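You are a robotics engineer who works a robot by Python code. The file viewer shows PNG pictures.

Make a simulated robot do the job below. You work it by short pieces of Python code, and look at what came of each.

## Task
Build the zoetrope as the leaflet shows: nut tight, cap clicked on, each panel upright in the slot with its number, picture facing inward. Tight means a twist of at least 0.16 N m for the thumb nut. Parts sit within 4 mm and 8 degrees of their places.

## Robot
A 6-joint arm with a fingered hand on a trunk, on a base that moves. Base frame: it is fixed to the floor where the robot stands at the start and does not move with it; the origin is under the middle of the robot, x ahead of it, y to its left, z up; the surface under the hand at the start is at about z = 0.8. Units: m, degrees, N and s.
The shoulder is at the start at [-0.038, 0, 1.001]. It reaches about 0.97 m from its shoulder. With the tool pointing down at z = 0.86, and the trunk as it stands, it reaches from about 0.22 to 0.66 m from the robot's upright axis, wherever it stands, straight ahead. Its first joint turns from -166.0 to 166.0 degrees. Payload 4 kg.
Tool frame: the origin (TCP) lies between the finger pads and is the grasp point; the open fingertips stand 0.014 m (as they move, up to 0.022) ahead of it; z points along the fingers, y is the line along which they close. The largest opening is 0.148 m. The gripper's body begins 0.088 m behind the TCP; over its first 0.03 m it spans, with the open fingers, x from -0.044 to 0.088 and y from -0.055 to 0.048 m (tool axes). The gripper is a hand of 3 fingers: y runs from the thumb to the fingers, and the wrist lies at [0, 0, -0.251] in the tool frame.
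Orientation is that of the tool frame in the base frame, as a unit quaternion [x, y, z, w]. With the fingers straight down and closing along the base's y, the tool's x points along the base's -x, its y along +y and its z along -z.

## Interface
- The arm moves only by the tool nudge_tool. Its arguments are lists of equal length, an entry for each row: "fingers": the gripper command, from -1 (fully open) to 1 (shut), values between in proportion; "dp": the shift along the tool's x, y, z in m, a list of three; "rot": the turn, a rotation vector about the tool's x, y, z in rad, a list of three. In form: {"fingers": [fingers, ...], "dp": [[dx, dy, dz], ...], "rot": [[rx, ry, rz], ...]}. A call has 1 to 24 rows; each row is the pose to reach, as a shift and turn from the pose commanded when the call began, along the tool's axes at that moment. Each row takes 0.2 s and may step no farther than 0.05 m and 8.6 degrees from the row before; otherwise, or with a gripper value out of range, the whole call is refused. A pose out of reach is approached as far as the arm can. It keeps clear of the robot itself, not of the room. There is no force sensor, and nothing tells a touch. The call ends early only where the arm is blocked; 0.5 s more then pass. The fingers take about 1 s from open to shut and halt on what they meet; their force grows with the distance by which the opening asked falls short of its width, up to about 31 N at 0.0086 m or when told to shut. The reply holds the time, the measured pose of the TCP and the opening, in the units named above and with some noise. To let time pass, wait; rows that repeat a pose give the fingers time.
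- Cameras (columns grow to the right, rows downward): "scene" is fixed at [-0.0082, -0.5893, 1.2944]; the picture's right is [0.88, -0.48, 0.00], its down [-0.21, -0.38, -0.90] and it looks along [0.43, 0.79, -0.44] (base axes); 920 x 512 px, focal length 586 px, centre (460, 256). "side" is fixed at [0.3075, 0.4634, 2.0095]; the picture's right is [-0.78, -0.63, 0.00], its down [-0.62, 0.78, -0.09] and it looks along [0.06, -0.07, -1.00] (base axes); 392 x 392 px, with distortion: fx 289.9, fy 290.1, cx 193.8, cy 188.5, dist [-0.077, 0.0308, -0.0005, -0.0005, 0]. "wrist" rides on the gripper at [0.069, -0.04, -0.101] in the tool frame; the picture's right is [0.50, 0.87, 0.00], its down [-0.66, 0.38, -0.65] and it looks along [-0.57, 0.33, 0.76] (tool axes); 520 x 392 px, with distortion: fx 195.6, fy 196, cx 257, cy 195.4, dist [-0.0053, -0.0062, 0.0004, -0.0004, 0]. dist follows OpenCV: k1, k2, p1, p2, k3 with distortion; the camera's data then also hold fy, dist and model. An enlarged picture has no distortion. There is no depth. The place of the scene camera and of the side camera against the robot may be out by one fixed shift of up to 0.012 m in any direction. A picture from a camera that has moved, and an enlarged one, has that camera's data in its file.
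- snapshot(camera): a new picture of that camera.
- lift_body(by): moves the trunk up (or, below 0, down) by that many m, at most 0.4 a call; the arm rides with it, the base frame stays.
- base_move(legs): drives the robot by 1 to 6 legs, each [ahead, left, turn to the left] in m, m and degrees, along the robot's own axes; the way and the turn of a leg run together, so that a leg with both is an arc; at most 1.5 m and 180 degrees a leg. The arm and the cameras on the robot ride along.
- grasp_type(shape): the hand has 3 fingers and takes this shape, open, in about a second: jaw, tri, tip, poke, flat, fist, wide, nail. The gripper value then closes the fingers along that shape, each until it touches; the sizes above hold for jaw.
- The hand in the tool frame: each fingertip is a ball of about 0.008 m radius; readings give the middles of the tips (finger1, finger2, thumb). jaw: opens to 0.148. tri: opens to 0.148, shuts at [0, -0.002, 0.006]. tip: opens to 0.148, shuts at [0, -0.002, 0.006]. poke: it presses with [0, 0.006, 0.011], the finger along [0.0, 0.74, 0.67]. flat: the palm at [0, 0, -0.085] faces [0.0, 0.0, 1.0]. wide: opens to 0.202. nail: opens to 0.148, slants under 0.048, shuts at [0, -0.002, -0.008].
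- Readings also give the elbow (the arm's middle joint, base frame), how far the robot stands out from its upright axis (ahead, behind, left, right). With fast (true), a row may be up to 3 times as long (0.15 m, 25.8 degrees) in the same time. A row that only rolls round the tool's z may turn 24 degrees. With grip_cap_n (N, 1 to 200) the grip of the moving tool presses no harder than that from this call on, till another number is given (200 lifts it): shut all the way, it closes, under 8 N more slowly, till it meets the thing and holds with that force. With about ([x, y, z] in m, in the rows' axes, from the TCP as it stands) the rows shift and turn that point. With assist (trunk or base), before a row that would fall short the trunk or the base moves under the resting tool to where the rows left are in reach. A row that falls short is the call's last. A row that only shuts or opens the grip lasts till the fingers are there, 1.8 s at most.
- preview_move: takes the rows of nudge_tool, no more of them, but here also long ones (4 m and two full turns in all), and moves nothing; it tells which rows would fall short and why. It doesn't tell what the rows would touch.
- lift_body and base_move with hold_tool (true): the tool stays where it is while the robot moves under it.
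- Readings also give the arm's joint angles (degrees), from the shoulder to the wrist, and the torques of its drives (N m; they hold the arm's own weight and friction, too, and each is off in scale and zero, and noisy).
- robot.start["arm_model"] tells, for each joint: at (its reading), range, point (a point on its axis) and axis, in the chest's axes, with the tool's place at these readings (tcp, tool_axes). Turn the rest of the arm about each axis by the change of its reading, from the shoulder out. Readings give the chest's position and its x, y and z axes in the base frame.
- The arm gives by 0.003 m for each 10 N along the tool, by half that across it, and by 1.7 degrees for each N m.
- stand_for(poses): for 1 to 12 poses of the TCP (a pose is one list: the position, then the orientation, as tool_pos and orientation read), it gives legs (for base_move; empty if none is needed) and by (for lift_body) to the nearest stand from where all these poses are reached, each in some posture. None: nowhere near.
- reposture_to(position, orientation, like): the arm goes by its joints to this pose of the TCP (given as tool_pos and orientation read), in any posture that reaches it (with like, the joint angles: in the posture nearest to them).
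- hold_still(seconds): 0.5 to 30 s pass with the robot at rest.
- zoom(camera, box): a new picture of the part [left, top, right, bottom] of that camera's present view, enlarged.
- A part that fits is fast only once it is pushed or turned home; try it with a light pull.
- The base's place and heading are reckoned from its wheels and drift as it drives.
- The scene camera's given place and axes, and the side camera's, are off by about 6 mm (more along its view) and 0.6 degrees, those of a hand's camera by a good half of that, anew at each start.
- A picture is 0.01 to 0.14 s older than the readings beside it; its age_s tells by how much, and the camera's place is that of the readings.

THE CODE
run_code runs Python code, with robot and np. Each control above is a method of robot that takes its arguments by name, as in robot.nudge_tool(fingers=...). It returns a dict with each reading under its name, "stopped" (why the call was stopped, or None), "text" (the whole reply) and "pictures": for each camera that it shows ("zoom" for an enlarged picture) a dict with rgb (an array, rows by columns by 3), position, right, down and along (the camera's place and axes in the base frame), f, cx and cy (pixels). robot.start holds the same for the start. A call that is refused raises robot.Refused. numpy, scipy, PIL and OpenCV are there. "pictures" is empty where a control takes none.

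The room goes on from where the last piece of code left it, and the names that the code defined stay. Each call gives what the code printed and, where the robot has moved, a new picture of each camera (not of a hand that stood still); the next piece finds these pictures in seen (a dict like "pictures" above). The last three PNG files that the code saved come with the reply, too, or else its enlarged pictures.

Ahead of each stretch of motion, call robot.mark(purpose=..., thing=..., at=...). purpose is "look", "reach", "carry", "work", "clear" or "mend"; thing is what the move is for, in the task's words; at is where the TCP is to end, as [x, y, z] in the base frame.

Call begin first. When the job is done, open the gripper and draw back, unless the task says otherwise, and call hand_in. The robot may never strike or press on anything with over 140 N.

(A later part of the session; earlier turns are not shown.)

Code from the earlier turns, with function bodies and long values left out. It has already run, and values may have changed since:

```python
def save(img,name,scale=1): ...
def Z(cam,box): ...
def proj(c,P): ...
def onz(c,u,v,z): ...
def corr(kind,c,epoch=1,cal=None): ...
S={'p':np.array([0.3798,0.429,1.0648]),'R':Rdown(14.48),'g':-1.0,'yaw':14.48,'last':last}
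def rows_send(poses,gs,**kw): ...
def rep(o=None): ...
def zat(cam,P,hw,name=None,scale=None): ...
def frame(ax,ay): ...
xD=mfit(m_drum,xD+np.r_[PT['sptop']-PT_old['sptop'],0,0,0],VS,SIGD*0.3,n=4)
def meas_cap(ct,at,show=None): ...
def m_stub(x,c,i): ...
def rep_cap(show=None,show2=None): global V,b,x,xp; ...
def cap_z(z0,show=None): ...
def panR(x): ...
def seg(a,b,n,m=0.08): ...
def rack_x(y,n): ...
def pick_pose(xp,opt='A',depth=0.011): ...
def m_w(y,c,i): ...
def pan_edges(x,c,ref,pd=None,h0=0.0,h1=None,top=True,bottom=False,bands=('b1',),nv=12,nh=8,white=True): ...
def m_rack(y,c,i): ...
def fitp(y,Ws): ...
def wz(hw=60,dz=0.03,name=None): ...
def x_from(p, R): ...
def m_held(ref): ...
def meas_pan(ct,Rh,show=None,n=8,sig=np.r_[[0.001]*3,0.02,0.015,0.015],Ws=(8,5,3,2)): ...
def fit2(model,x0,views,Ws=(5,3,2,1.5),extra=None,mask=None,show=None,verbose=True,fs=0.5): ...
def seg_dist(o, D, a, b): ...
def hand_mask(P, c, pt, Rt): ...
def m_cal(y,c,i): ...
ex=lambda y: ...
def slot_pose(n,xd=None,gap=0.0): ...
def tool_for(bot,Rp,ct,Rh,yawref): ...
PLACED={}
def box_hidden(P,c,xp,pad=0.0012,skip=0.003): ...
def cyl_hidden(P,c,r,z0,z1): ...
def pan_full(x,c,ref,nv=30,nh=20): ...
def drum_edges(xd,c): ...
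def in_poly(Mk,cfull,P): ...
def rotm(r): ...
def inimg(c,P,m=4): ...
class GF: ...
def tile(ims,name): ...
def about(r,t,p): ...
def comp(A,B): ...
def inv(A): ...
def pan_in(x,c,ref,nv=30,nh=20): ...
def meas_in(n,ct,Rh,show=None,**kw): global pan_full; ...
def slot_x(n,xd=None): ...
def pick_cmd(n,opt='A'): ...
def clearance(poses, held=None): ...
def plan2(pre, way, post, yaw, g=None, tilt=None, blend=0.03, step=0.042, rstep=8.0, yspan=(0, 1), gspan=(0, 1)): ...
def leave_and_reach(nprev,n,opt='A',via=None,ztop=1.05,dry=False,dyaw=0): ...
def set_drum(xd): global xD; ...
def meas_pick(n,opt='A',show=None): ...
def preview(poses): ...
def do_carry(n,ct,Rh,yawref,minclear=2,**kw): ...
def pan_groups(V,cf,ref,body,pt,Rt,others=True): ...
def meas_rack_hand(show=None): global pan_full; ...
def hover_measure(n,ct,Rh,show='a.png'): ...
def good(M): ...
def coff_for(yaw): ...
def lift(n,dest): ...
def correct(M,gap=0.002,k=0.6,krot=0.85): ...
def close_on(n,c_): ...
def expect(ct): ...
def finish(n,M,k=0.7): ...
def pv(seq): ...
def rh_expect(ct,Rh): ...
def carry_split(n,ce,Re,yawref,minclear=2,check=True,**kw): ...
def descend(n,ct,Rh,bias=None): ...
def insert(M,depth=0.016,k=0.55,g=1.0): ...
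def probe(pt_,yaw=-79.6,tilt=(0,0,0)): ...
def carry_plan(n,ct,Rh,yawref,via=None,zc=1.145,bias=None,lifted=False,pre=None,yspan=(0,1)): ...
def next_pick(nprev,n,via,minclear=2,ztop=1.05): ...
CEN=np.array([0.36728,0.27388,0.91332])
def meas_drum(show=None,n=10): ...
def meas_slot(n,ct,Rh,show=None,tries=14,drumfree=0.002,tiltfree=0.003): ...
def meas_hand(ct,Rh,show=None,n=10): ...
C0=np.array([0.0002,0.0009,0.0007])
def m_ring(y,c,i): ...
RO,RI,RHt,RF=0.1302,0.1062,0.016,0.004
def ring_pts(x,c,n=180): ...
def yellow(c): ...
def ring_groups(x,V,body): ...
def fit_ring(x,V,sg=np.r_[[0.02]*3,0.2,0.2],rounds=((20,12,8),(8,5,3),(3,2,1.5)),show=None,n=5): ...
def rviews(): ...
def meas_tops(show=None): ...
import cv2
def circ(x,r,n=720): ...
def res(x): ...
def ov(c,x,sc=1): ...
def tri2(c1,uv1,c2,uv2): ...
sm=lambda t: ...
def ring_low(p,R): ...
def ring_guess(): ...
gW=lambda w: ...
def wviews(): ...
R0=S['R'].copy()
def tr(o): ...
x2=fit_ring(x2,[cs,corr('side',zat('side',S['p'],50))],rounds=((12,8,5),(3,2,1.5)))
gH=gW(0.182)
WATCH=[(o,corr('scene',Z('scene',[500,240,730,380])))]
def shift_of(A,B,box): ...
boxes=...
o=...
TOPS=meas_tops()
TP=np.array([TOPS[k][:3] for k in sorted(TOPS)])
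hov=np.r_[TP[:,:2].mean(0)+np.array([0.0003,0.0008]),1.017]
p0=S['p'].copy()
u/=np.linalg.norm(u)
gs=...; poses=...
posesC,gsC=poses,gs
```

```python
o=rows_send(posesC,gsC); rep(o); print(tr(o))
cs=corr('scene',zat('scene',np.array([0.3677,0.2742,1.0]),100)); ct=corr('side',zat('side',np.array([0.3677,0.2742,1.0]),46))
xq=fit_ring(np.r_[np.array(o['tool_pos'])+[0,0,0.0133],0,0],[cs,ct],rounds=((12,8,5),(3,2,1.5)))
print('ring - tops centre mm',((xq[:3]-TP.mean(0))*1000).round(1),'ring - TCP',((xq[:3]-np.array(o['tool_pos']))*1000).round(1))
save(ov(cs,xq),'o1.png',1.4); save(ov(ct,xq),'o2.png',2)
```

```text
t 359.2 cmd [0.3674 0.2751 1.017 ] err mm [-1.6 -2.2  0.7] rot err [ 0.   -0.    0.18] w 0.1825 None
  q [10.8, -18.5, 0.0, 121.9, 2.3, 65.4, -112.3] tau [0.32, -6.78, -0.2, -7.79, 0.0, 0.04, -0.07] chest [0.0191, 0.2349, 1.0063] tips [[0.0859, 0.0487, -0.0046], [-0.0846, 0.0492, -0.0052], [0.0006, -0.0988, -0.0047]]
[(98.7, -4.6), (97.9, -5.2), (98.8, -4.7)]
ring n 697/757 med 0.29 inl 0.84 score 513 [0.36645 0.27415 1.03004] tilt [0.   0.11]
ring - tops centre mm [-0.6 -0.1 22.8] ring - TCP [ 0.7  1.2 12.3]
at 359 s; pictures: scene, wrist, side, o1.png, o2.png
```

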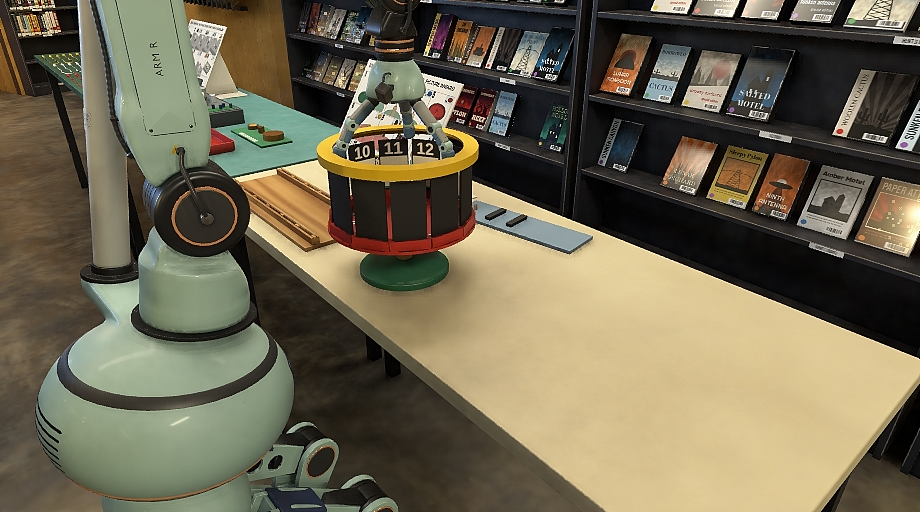

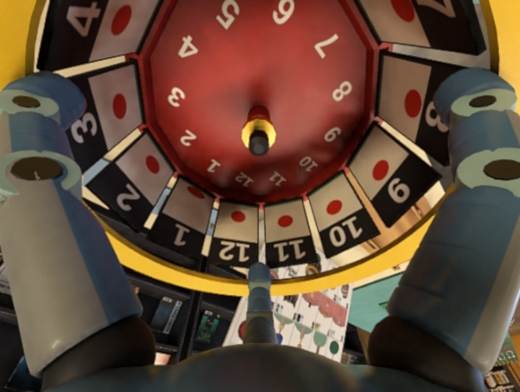

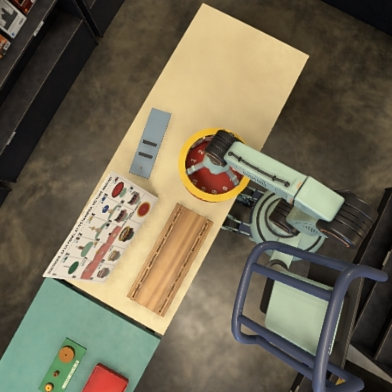

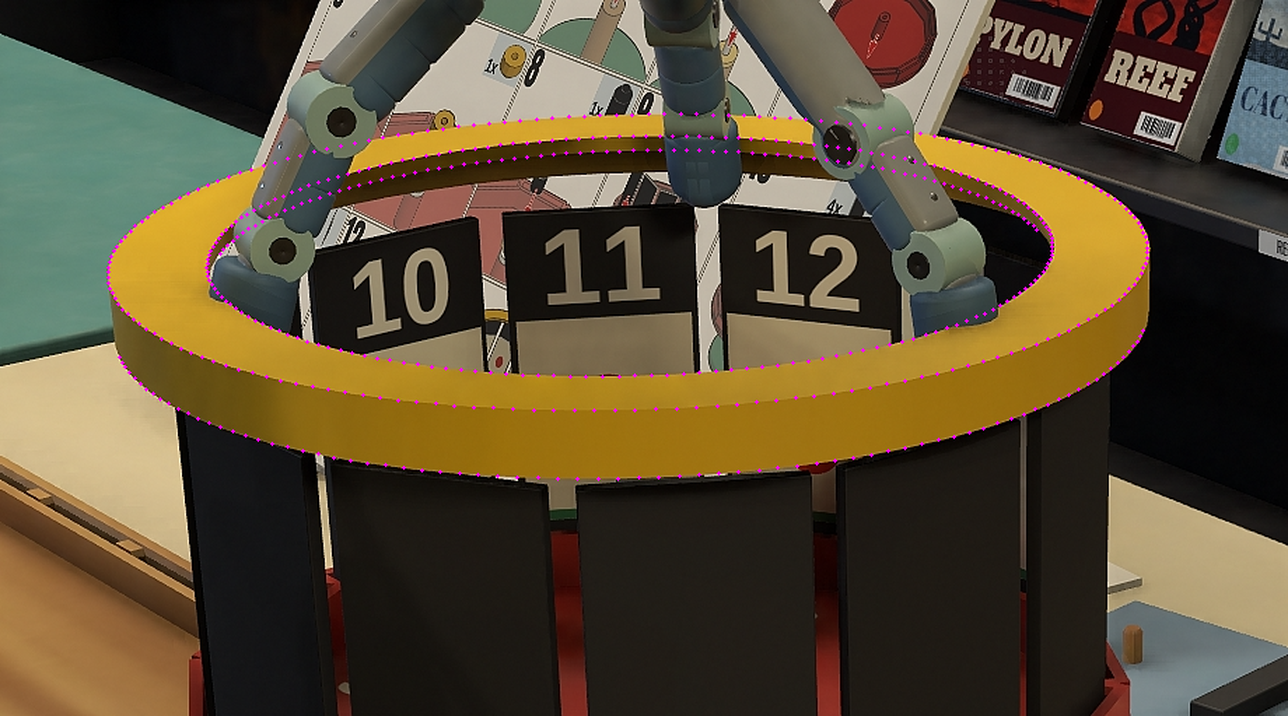

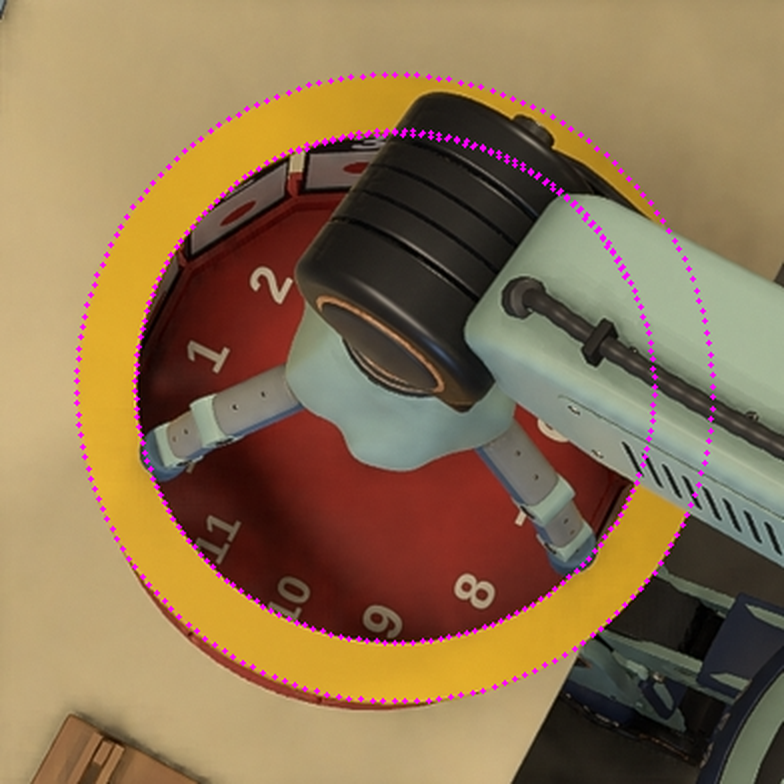

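```python
p0=S['p'].copy(); R0=S['R'].copy(); end=np.r_[p0[0],p0[1]-0.0008,0.9985]
robot.mark(purpose='carry',thing='yellow ring',at=end.tolist())
o=rows_send([(p0+(end-p0)*f,R0) for f in (0.3,0.6,0.85,1.0)],[gH]*4); rep(o); print(tr(o))
cs=corr('scene',zat('scene',np.array([0.3677,0.2742,0.98]),100)); ct=corr('side',zat('side',np.array([0.3677,0.2742,1.0]),46))
xq=fit_ring(np.r_[np.array(o['tool_pos'])+[0.0007,0.0012,0.0123],0,0],[cs,ct],rounds=((12,8,5),(3,2,1.5)))
print('ring - tops centre mm',((xq[:3]-TP.mean(0))*1000).round(1),'ring - TCP',((xq[:3]-np.array(o['tool_pos']))*1000).round(1))
save(cs['rgb'],'o1.png',1.4); save(Z('wrist',[170,200,350,336])['rgb'],'o2.png',2)
```

```text
t 360.5 cmd [0.3674 0.2743 0.9985] err mm [-0.6 -0.8 -0.2] rot err [-0.25  0.06  0.29] w 0.1807 None
  q [10.6, -17.4, 0.0, 124.1, 2.2, 62.0, -112.2] tau [0.01, -7.57, 0.03, -6.41, -0.04, -0.07, -0.02] chest [0.0191, 0.2349, 1.0063] tips [[0.0865, 0.0491, -0.005], [-0.0854, 0.0498, -0.0044], [0.0009, -0.0979, -0.0058]]
[(99.5, -5.0), (98.9, -4.4), (97.9, -5.8)]
ring n 709/751 med 0.32 inl 0.87 score 520 [0.36679 0.27491 1.01154] tilt [0.43 0.3 ]
ring - tops centre mm [-0.3  0.6  4.3] ring - TCP [-0.   1.4 13.2]
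at 360 s; pictures: scene, wrist, side, o1.png, o2.png
```

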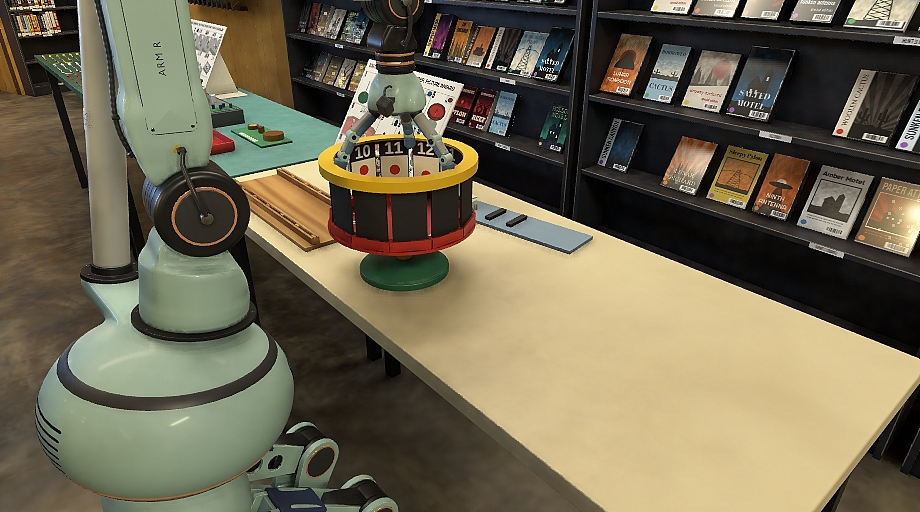

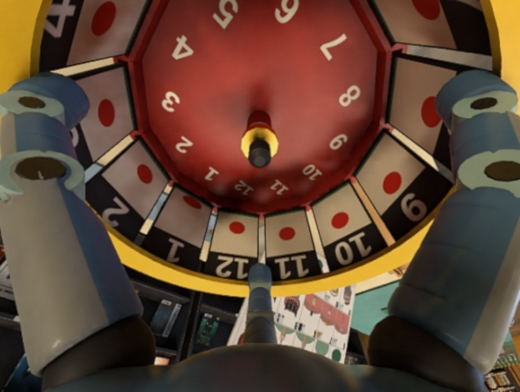

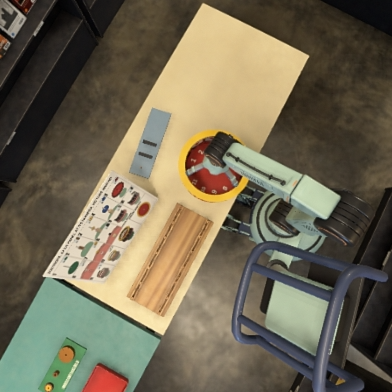

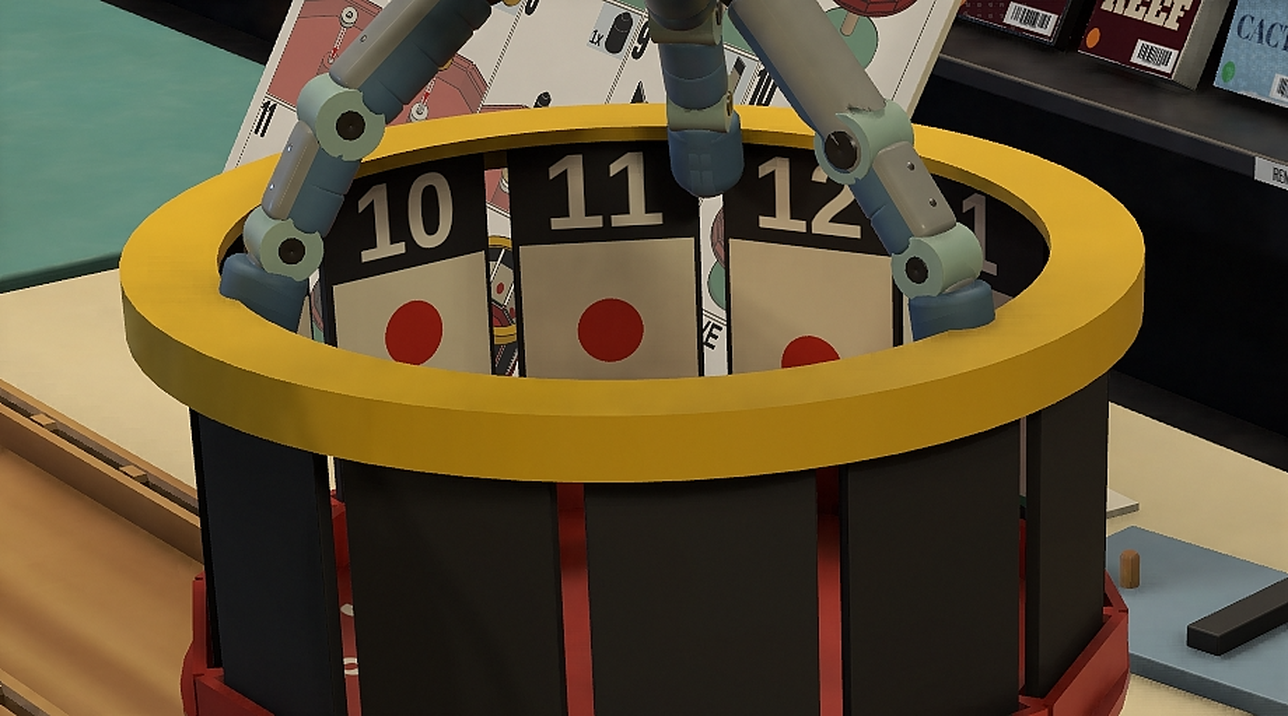

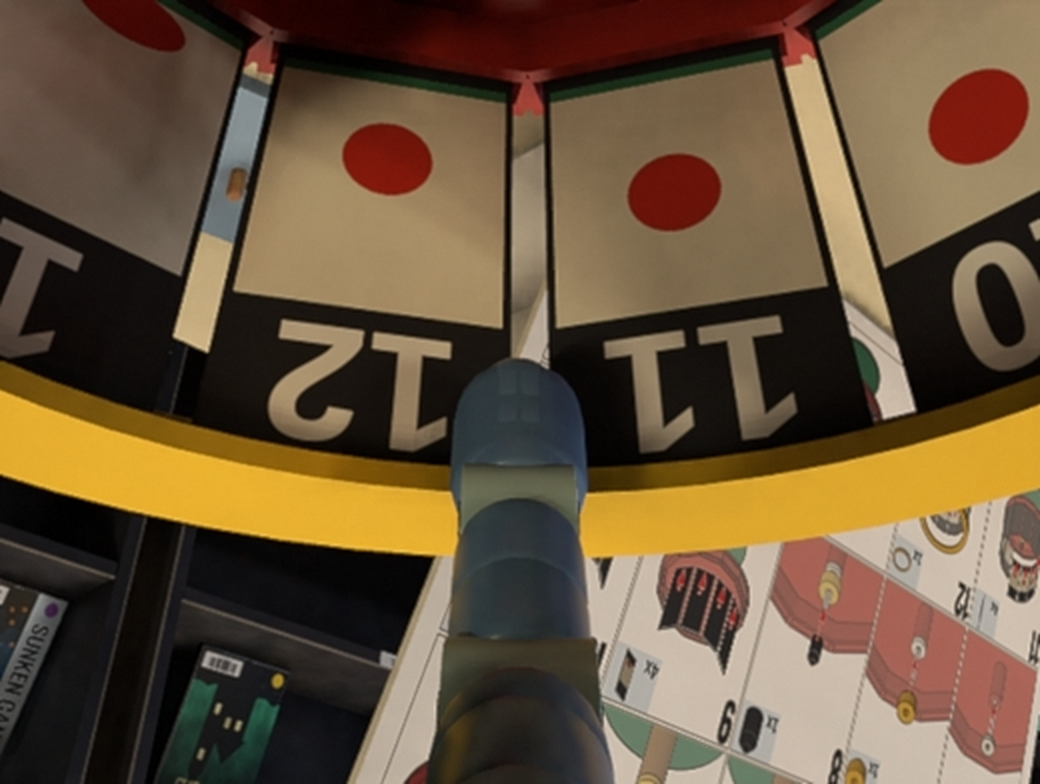

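```python
p0=S['p'].copy(); R0=S['R'].copy(); end=np.array([0.45,0.04,1.10])
robot.mark(purpose='clear',thing='yellow ring',at=end.tolist())
g0=S['g']; S['g']=gW(0.158)
poses,gs=plan2([p0,p0+[0,0,0.012],p0+[0,0,0.035]],[np.r_[p0[:2],1.09]],[end],25.0,g=-1.0,blend=0.045,gspan=(0.35,0.9),step=0.04)
S['g']=g0
print([ (p.round(3).tolist(),round(g,2)) for (p,R),g in zip(poses,gs)])
txt=preview(poses); print(txt)
if 'every row is in reach' in txt:
    o=rows_send(poses,gs,grip_cap_n=10); rep(o)
cs=corr('scene',zat('scene',np.array([0.3677,0.2742,0.93]),135)); ct=corr('side',zat('side',np.array([0.3677,0.2742,0.98]),44))
xq=fit_ring(xq,[corr('scene',zat('scene',np.array([0.3677,0.2742,0.98]),100)),ct],rounds=((12,8,5),(3,2,1.5)))
print('ring - drum centre mm',((xq[:3]-CEN)*1000).round(1))
save(cs['rgb'],'o1.png',1.5); save(ct['rgb'],'o2.png',2.4)
```

```text
[([0.367, 0.274, 0.998], -0.56), ([0.367, 0.274, 1.01], -0.56), ([0.367, 0.274, 1.034], -0.56), ([0.369, 0.27, 1.069], -0.56), ([0.378, 0.244, 1.09], -0.56), ([0.39, 0.21, 1.093], -0.58), ([0.402, 0.176, 1.094], -0.68), ([0.414, 0.142, 1.096], -0.78), ([0.426, 0.108, 1.097], -0.88), ([0.438, 0.074, 1.099], -0.98), ([0.45, 0.04, 1.1], -1.0)]
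every row is in reach
fingertips at the last pose, as now bent (base frame): [[0.35, 0.048, 1.105], [0.505, 0.121, 1.105], [0.491, -0.05, 1.105]]
t 363.4 cmd [0.45 0.04 1.1 ] err mm [ 0.5 -2.2  0.3] rot err [ 0.25 -0.06  0.29] w 0.2009 None
  q [48.6, 2.3, 0.0, 87.7, 8.7, 82.7, -150.0] tau [0.91, -13.03, -0.18, -7.0, -0.12, -0.07, 0.02] chest [0.019, 0.235, 1.0063] tips [[0.095, 0.0536, -0.0121], [-0.0937, 0.0543, -0.0111], [-0.0007, -0.1093, -0.0134]]
ring n 901/919 med 0.29 inl 0.90 score 685 [0.36686 0.27581 1.01137] tilt [-0.03  0.06]
ring - drum centre mm [-0.4  1.9 98. ]
at 363 s; pictures: scene, wrist, side, o1.png, o2.png
```

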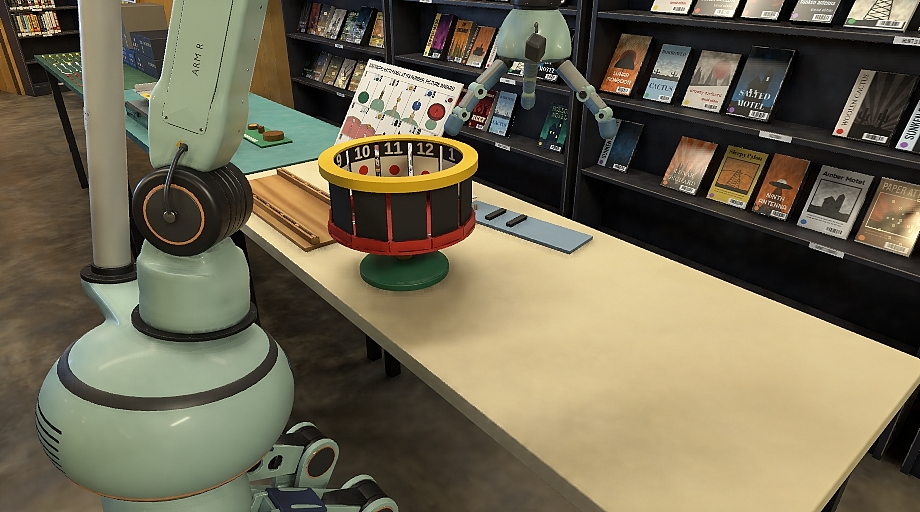

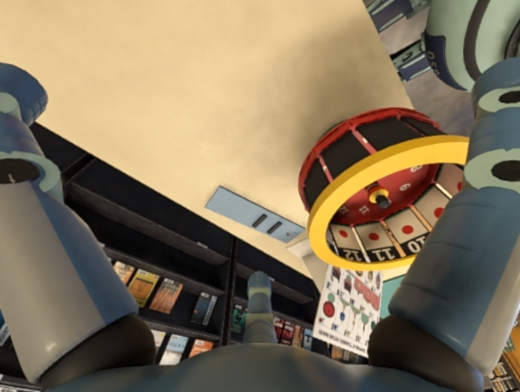

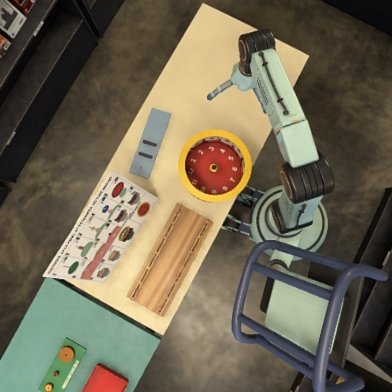

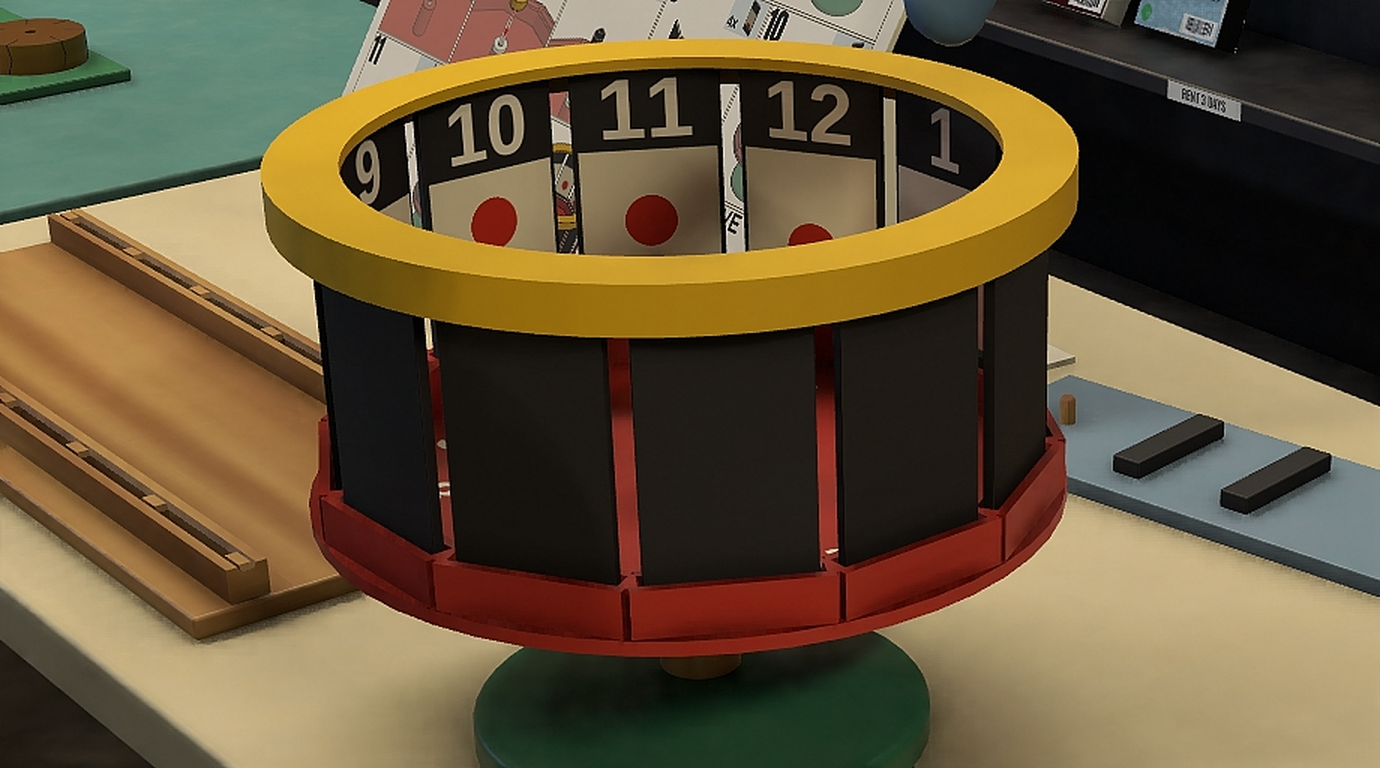

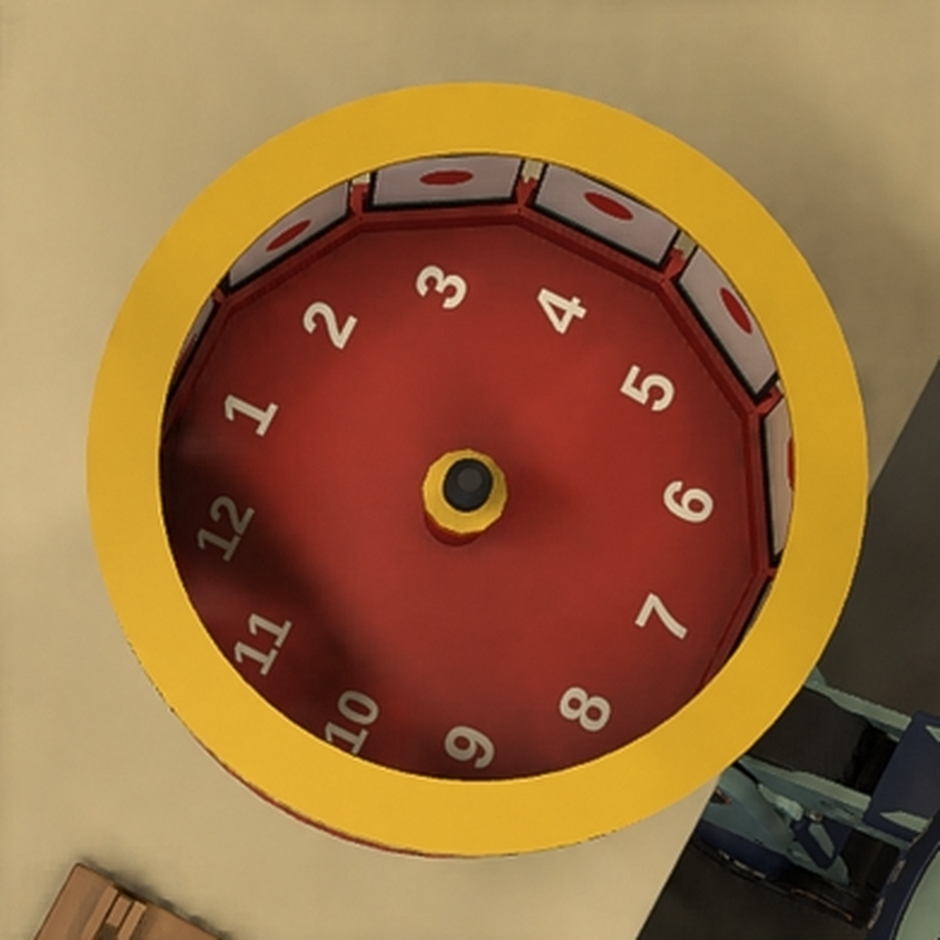

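```python
cs=corr('scene',zat('scene',np.array([0.3677,0.2742,0.96]),110)); ct=corr('side',zat('side',np.array([0.3677,0.2742,0.98]),44))
cw=corr('wrist',Z('wrist',[280,100,490,258]))
for nm,c_ in (('scene',cs),('side',ct),('wrist',cw)):
    x_=fit_ring(xq,[c_],sg=np.r_[0.02,0.02,0.0003,0.02,0.02],rounds=((8,5,3),(3,2,1.5)))
    x0=xD.copy(); x0[:3]=CEN; P,T=drum_edges(x0,c_); ok=inimg(c_,P)&~cyl_hidden(P,c_,0.017,0.9,0.975)
    for xp in PLACED.values(): ok&=~box_hidden(P,c_,xp,pad=0.003,skip=0)
    o_=c_['position']
    for zz in (0.995,1.003,1.0114):
        Q=o_+(P-o_)*((zz-o_[2])/(P[:,2]-o_[2]))[:,None]; rr=np.hypot(*(Q[:,:2]-xq[:2]).T); ok&=~((rr>RI-0.002)&(rr<RO+0.002))
    F=GF([(c_,'d',P[ok],T[ok])],lambda y:{'d':about(y[3:6],y[:3],x0[:3])},lambda y:y/np.r_[0.01,0.01,0.0003,0.005,0.005,0.05])
    y=F.multi(np.zeros(6),np.r_[0.001,0.001,0,0.002,0.002,0.005],n=8)
    print(nm,F.info,'drum shift mm',(y[:3]*1000).round(1),'rot',np.degrees(y[3:]).round(2),'ring - drum mm',((x_[:2]-CEN[:2]-y[:2])*1000).round(1))
save(Z('side',[40,172,165,297])['rgb'],'o1.png',2.8)
save(Z('wrist',[290,110,470,246])['rgb'],'o2.png',2)
save(Z('scene',[325,55,475,139])['rgb'],'o3.png',1.5)
```

```text
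ring n 517/519 med 0.16 inl 0.99 score 475 [0.36615 0.27363 1.0121 ] tilt [-0.1   0.08]
scene n 64/68 med 0.12 inl 0.97 score 59 drum shift mm [-0.6 -0.9  0.1] rot [-0.2   0.11  0.09] ring - drum mm [-0.5  0.6]
ring n 395/404 med 0.22 inl 0.92 score 327 [0.36659 0.27571 1.0109 ] tilt [0.37 0.27]
side n 51/73 med 0.20 inl 1.00 score 46 drum shift mm [ 2.7 -2.6  0. ] rot [-0.01 -0.01 -0.03] ring - drum mm [-3.4  4.4]
ring n 222/232 med 0.28 inl 0.94 score 180 [0.36454 0.27675 1.01152] tilt [-0.33 -0.13]
wrist n 85/107 med 0.21 inl 0.96 score 71 drum shift mm [-0.6  5.1 -0.1] rot [-0.22 -0.25  0.02] ring - drum mm [-2.1 -2.3]
at 363 s; pictures: o1.png, o2.png, o3.png
```

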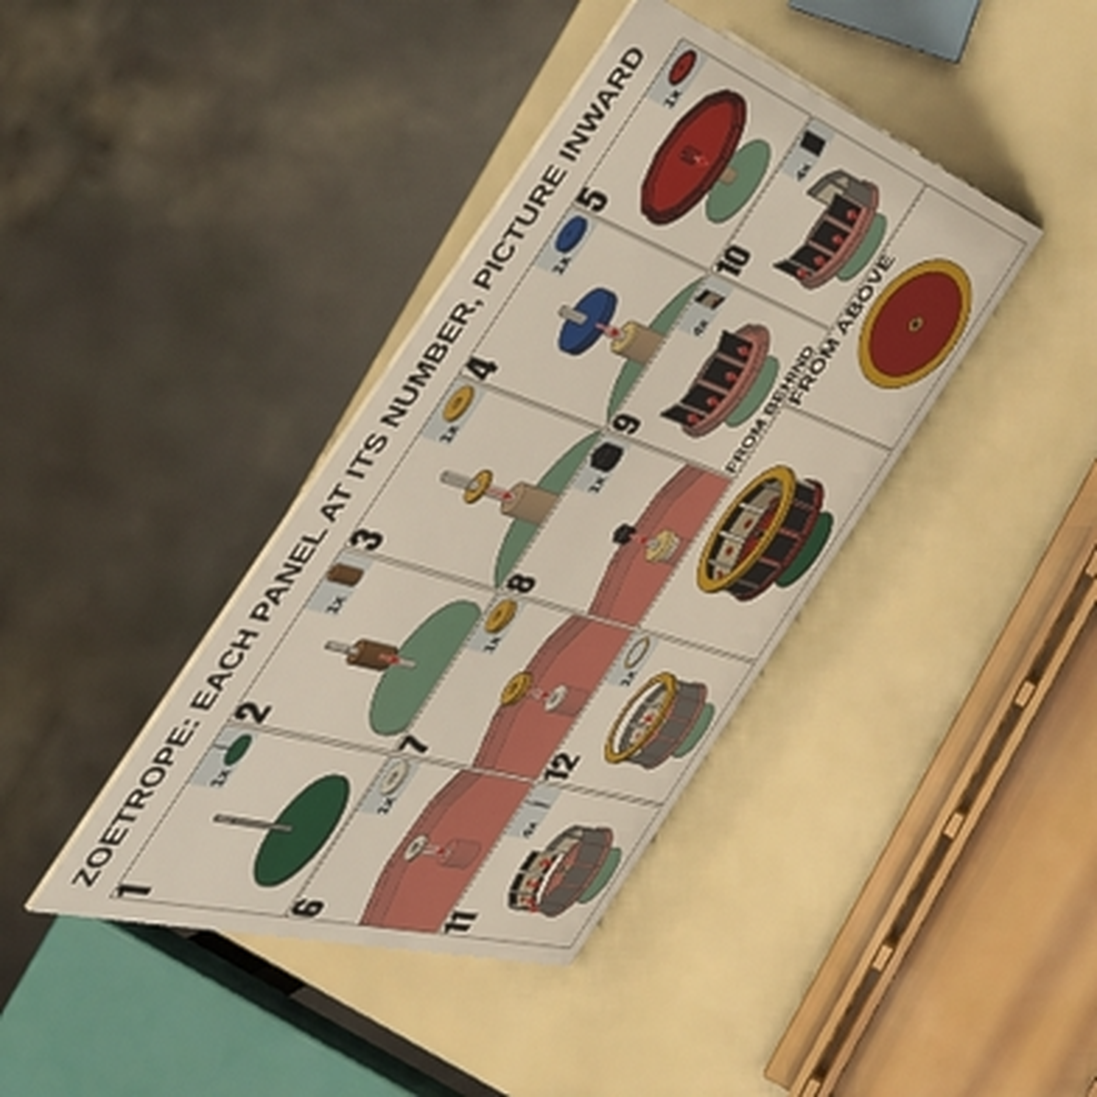

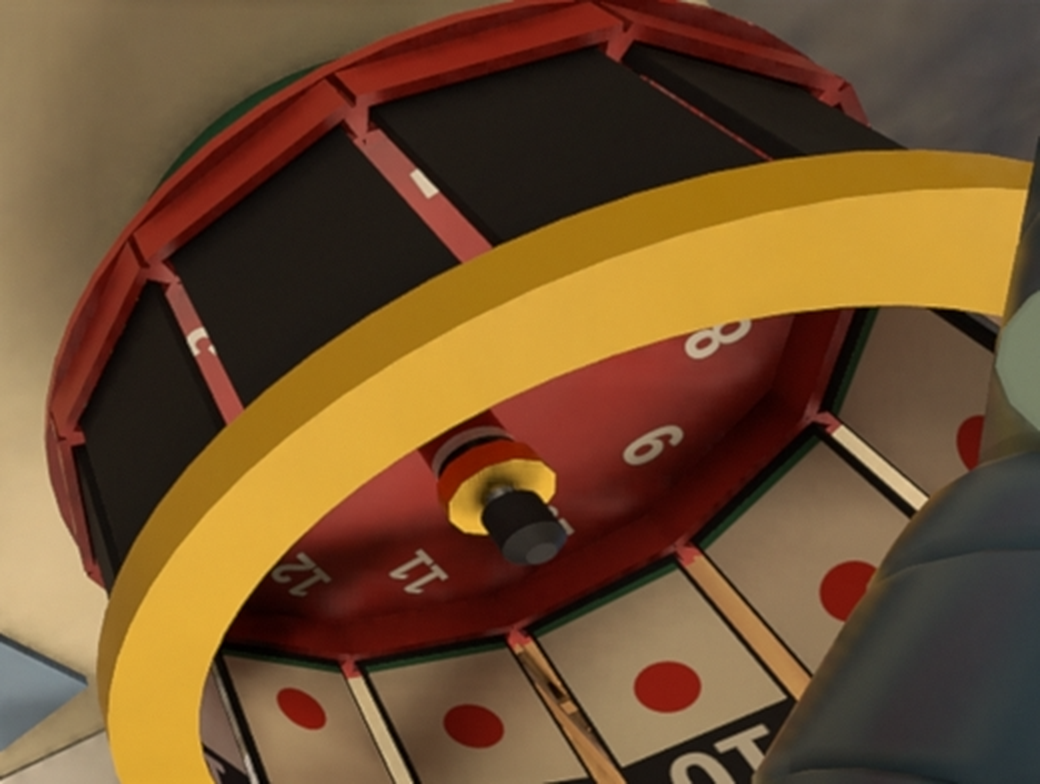

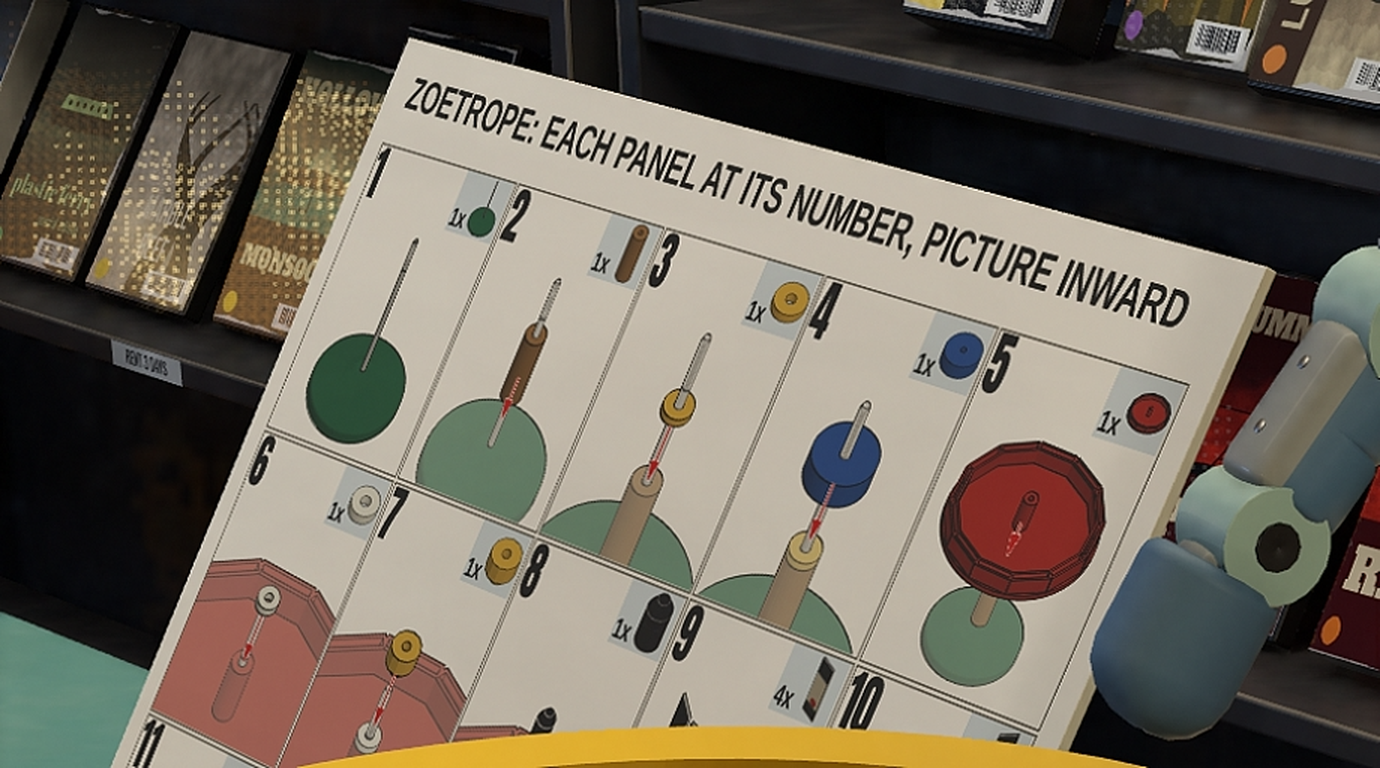

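```python
cz=corr('side',zat('side',np.array([0.3673,0.2739,0.965]),10)); im=cz['rgb']; h=cv2.cvtColor(im,cv2.COLOR_RGB2HSV)
def blob(m,seed):
    n,lab,st,ce=cv2.connectedComponentsWithStats(m.astype(np.uint8)); k=min((k for k in range(1,n) if st[k,4]>200),key=lambda k:np.linalg.norm(ce[k]-seed))
    cn=max(cv2.findContours((lab==k).astype(np.uint8),cv2.RETR_EXTERNAL,cv2.CHAIN_APPROX_NONE)[0],key=len); return cv2.fitEllipse(cv2.convexHull(cn))
seed=proj(cz,np.array([0.3673,0.2739,0.965]))
en=blob((h[...,0]>=16)&(h[...,0]<=32)&(h[...,2]>120),seed); ec=blob((h[...,1]<110)&(h[...,2]<110),seed)
Pn=onz(cz,*en[0],0.956); Pc=onz(cz,*ec[0],0.964); print('nut',Pn,'cap',Pc)
xs=fit_ring(xq,[ct],sg=np.r_[0.02,0.02,0.0001,0.001,0.001],rounds=((5,3,1.5),))
print('side: ring - nut mm',((xs-np.r_[Pn,0,0])[:2]*1000).round(1),'ring - cap mm',((xs-np.r_[Pc,0,0])[:2]*1000).round(1))
v=im.copy(); cv2.ellipse(v,en,(0,255,0),1); cv2.ellipse(v,ec,(0,255,255),1)
for z in (0.956,0.9714):
    cv2.drawMarker(v,tuple(np.round(proj(cz,np.r_[xs[:2],z])).astype(int).tolist()),(255,0,255),cv2.MARKER_CROSS,14)
# same from the hand camera
wz=corr('wrist',Z('wrist',[355,178,405,216])); xw=fit_ring(xq,[cw],sg=np.r_[0.02,0.02,0.002,0.005,0.005],rounds=((8,5,3),(3,2,1.5)))
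w=wz['rgb'].copy(); nrm=frame(xw[3],xw[4])[:,2]
for dz,r in ((0.0400,0.003),(0.0554,0.0142)):
    for q in proj(wz,circ(np.r_[xw[:3]-nrm*dz,xw[3:]],r,60)): cv2.circle(w,tuple(np.round(q).astype(int).tolist()),1,(255,0,255),-1)
print('px per mm side',cz['f']/1.06/1000,'wrist',wz['f']/np.linalg.norm(wz['position']-[0.367,0.274,0.96])/1000)
save(v,'o1.png',2); save(w,'o2.png',2); save(ov(cs,fit_ring(xq,[cs],rounds=((5,3,1.5),))),'o3.png',1.4)
```

```text
nut [0.36656 0.27593 0.956  ] cap [0.36684 0.27489 0.964  ]
ring n 391/400 med 0.31 inl 0.95 score 309 [0.36648 0.27595 1.01131] tilt [0.   0.07]
side: ring - nut mm [-0.1  0. ] ring - cap mm [-0.4  1.1]
ring n 222/231 med 0.28 inl 0.94 score 180 [0.36452 0.27667 1.01162] tilt [-0.33 -0.1 ]
px per mm side 3.9956603773584902 wrist 5.280435132039699
ring n 517/519 med 0.15 inl 0.99 score 475 [0.36612 0.27357 1.01213] tilt [-0.1   0.08]
at 363 s; pictures: o1.png, o2.png, o3.png
```

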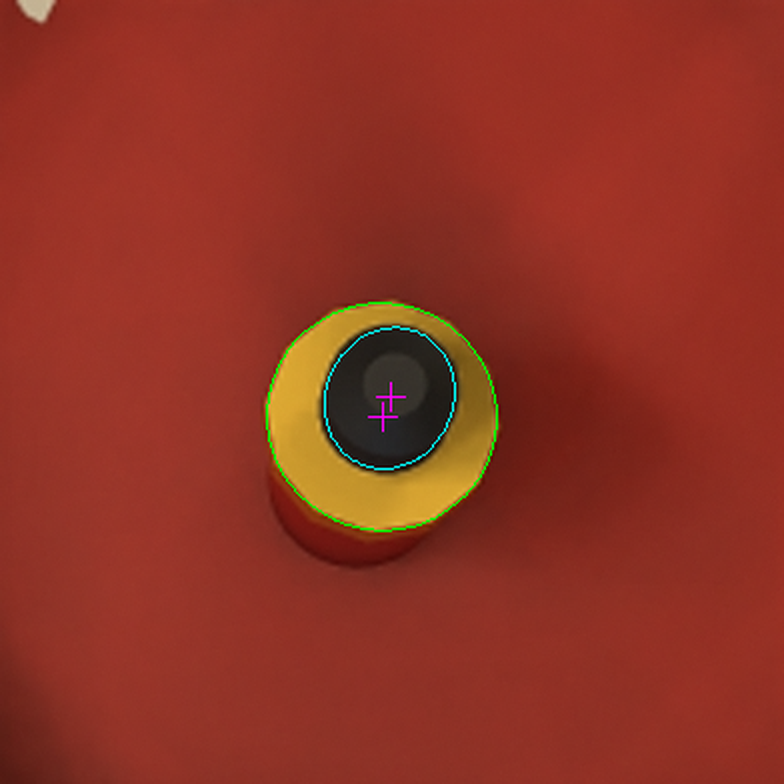

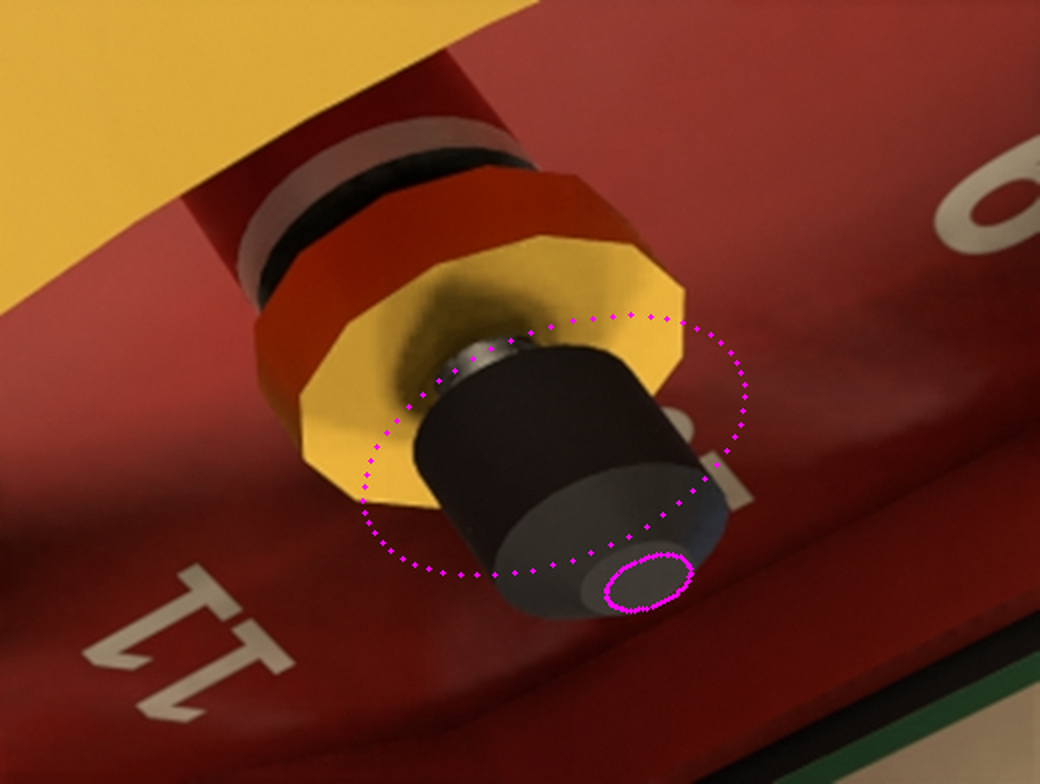

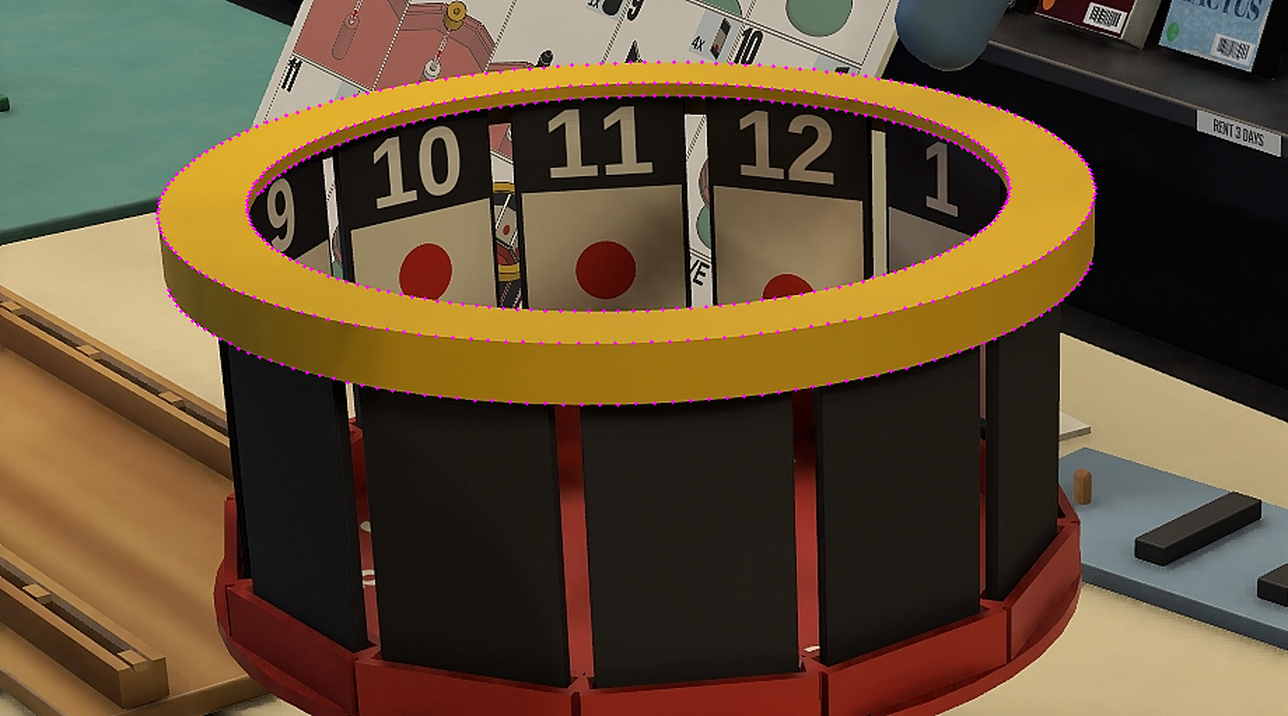

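Request:
hand_in()

```text
Handed in.
```

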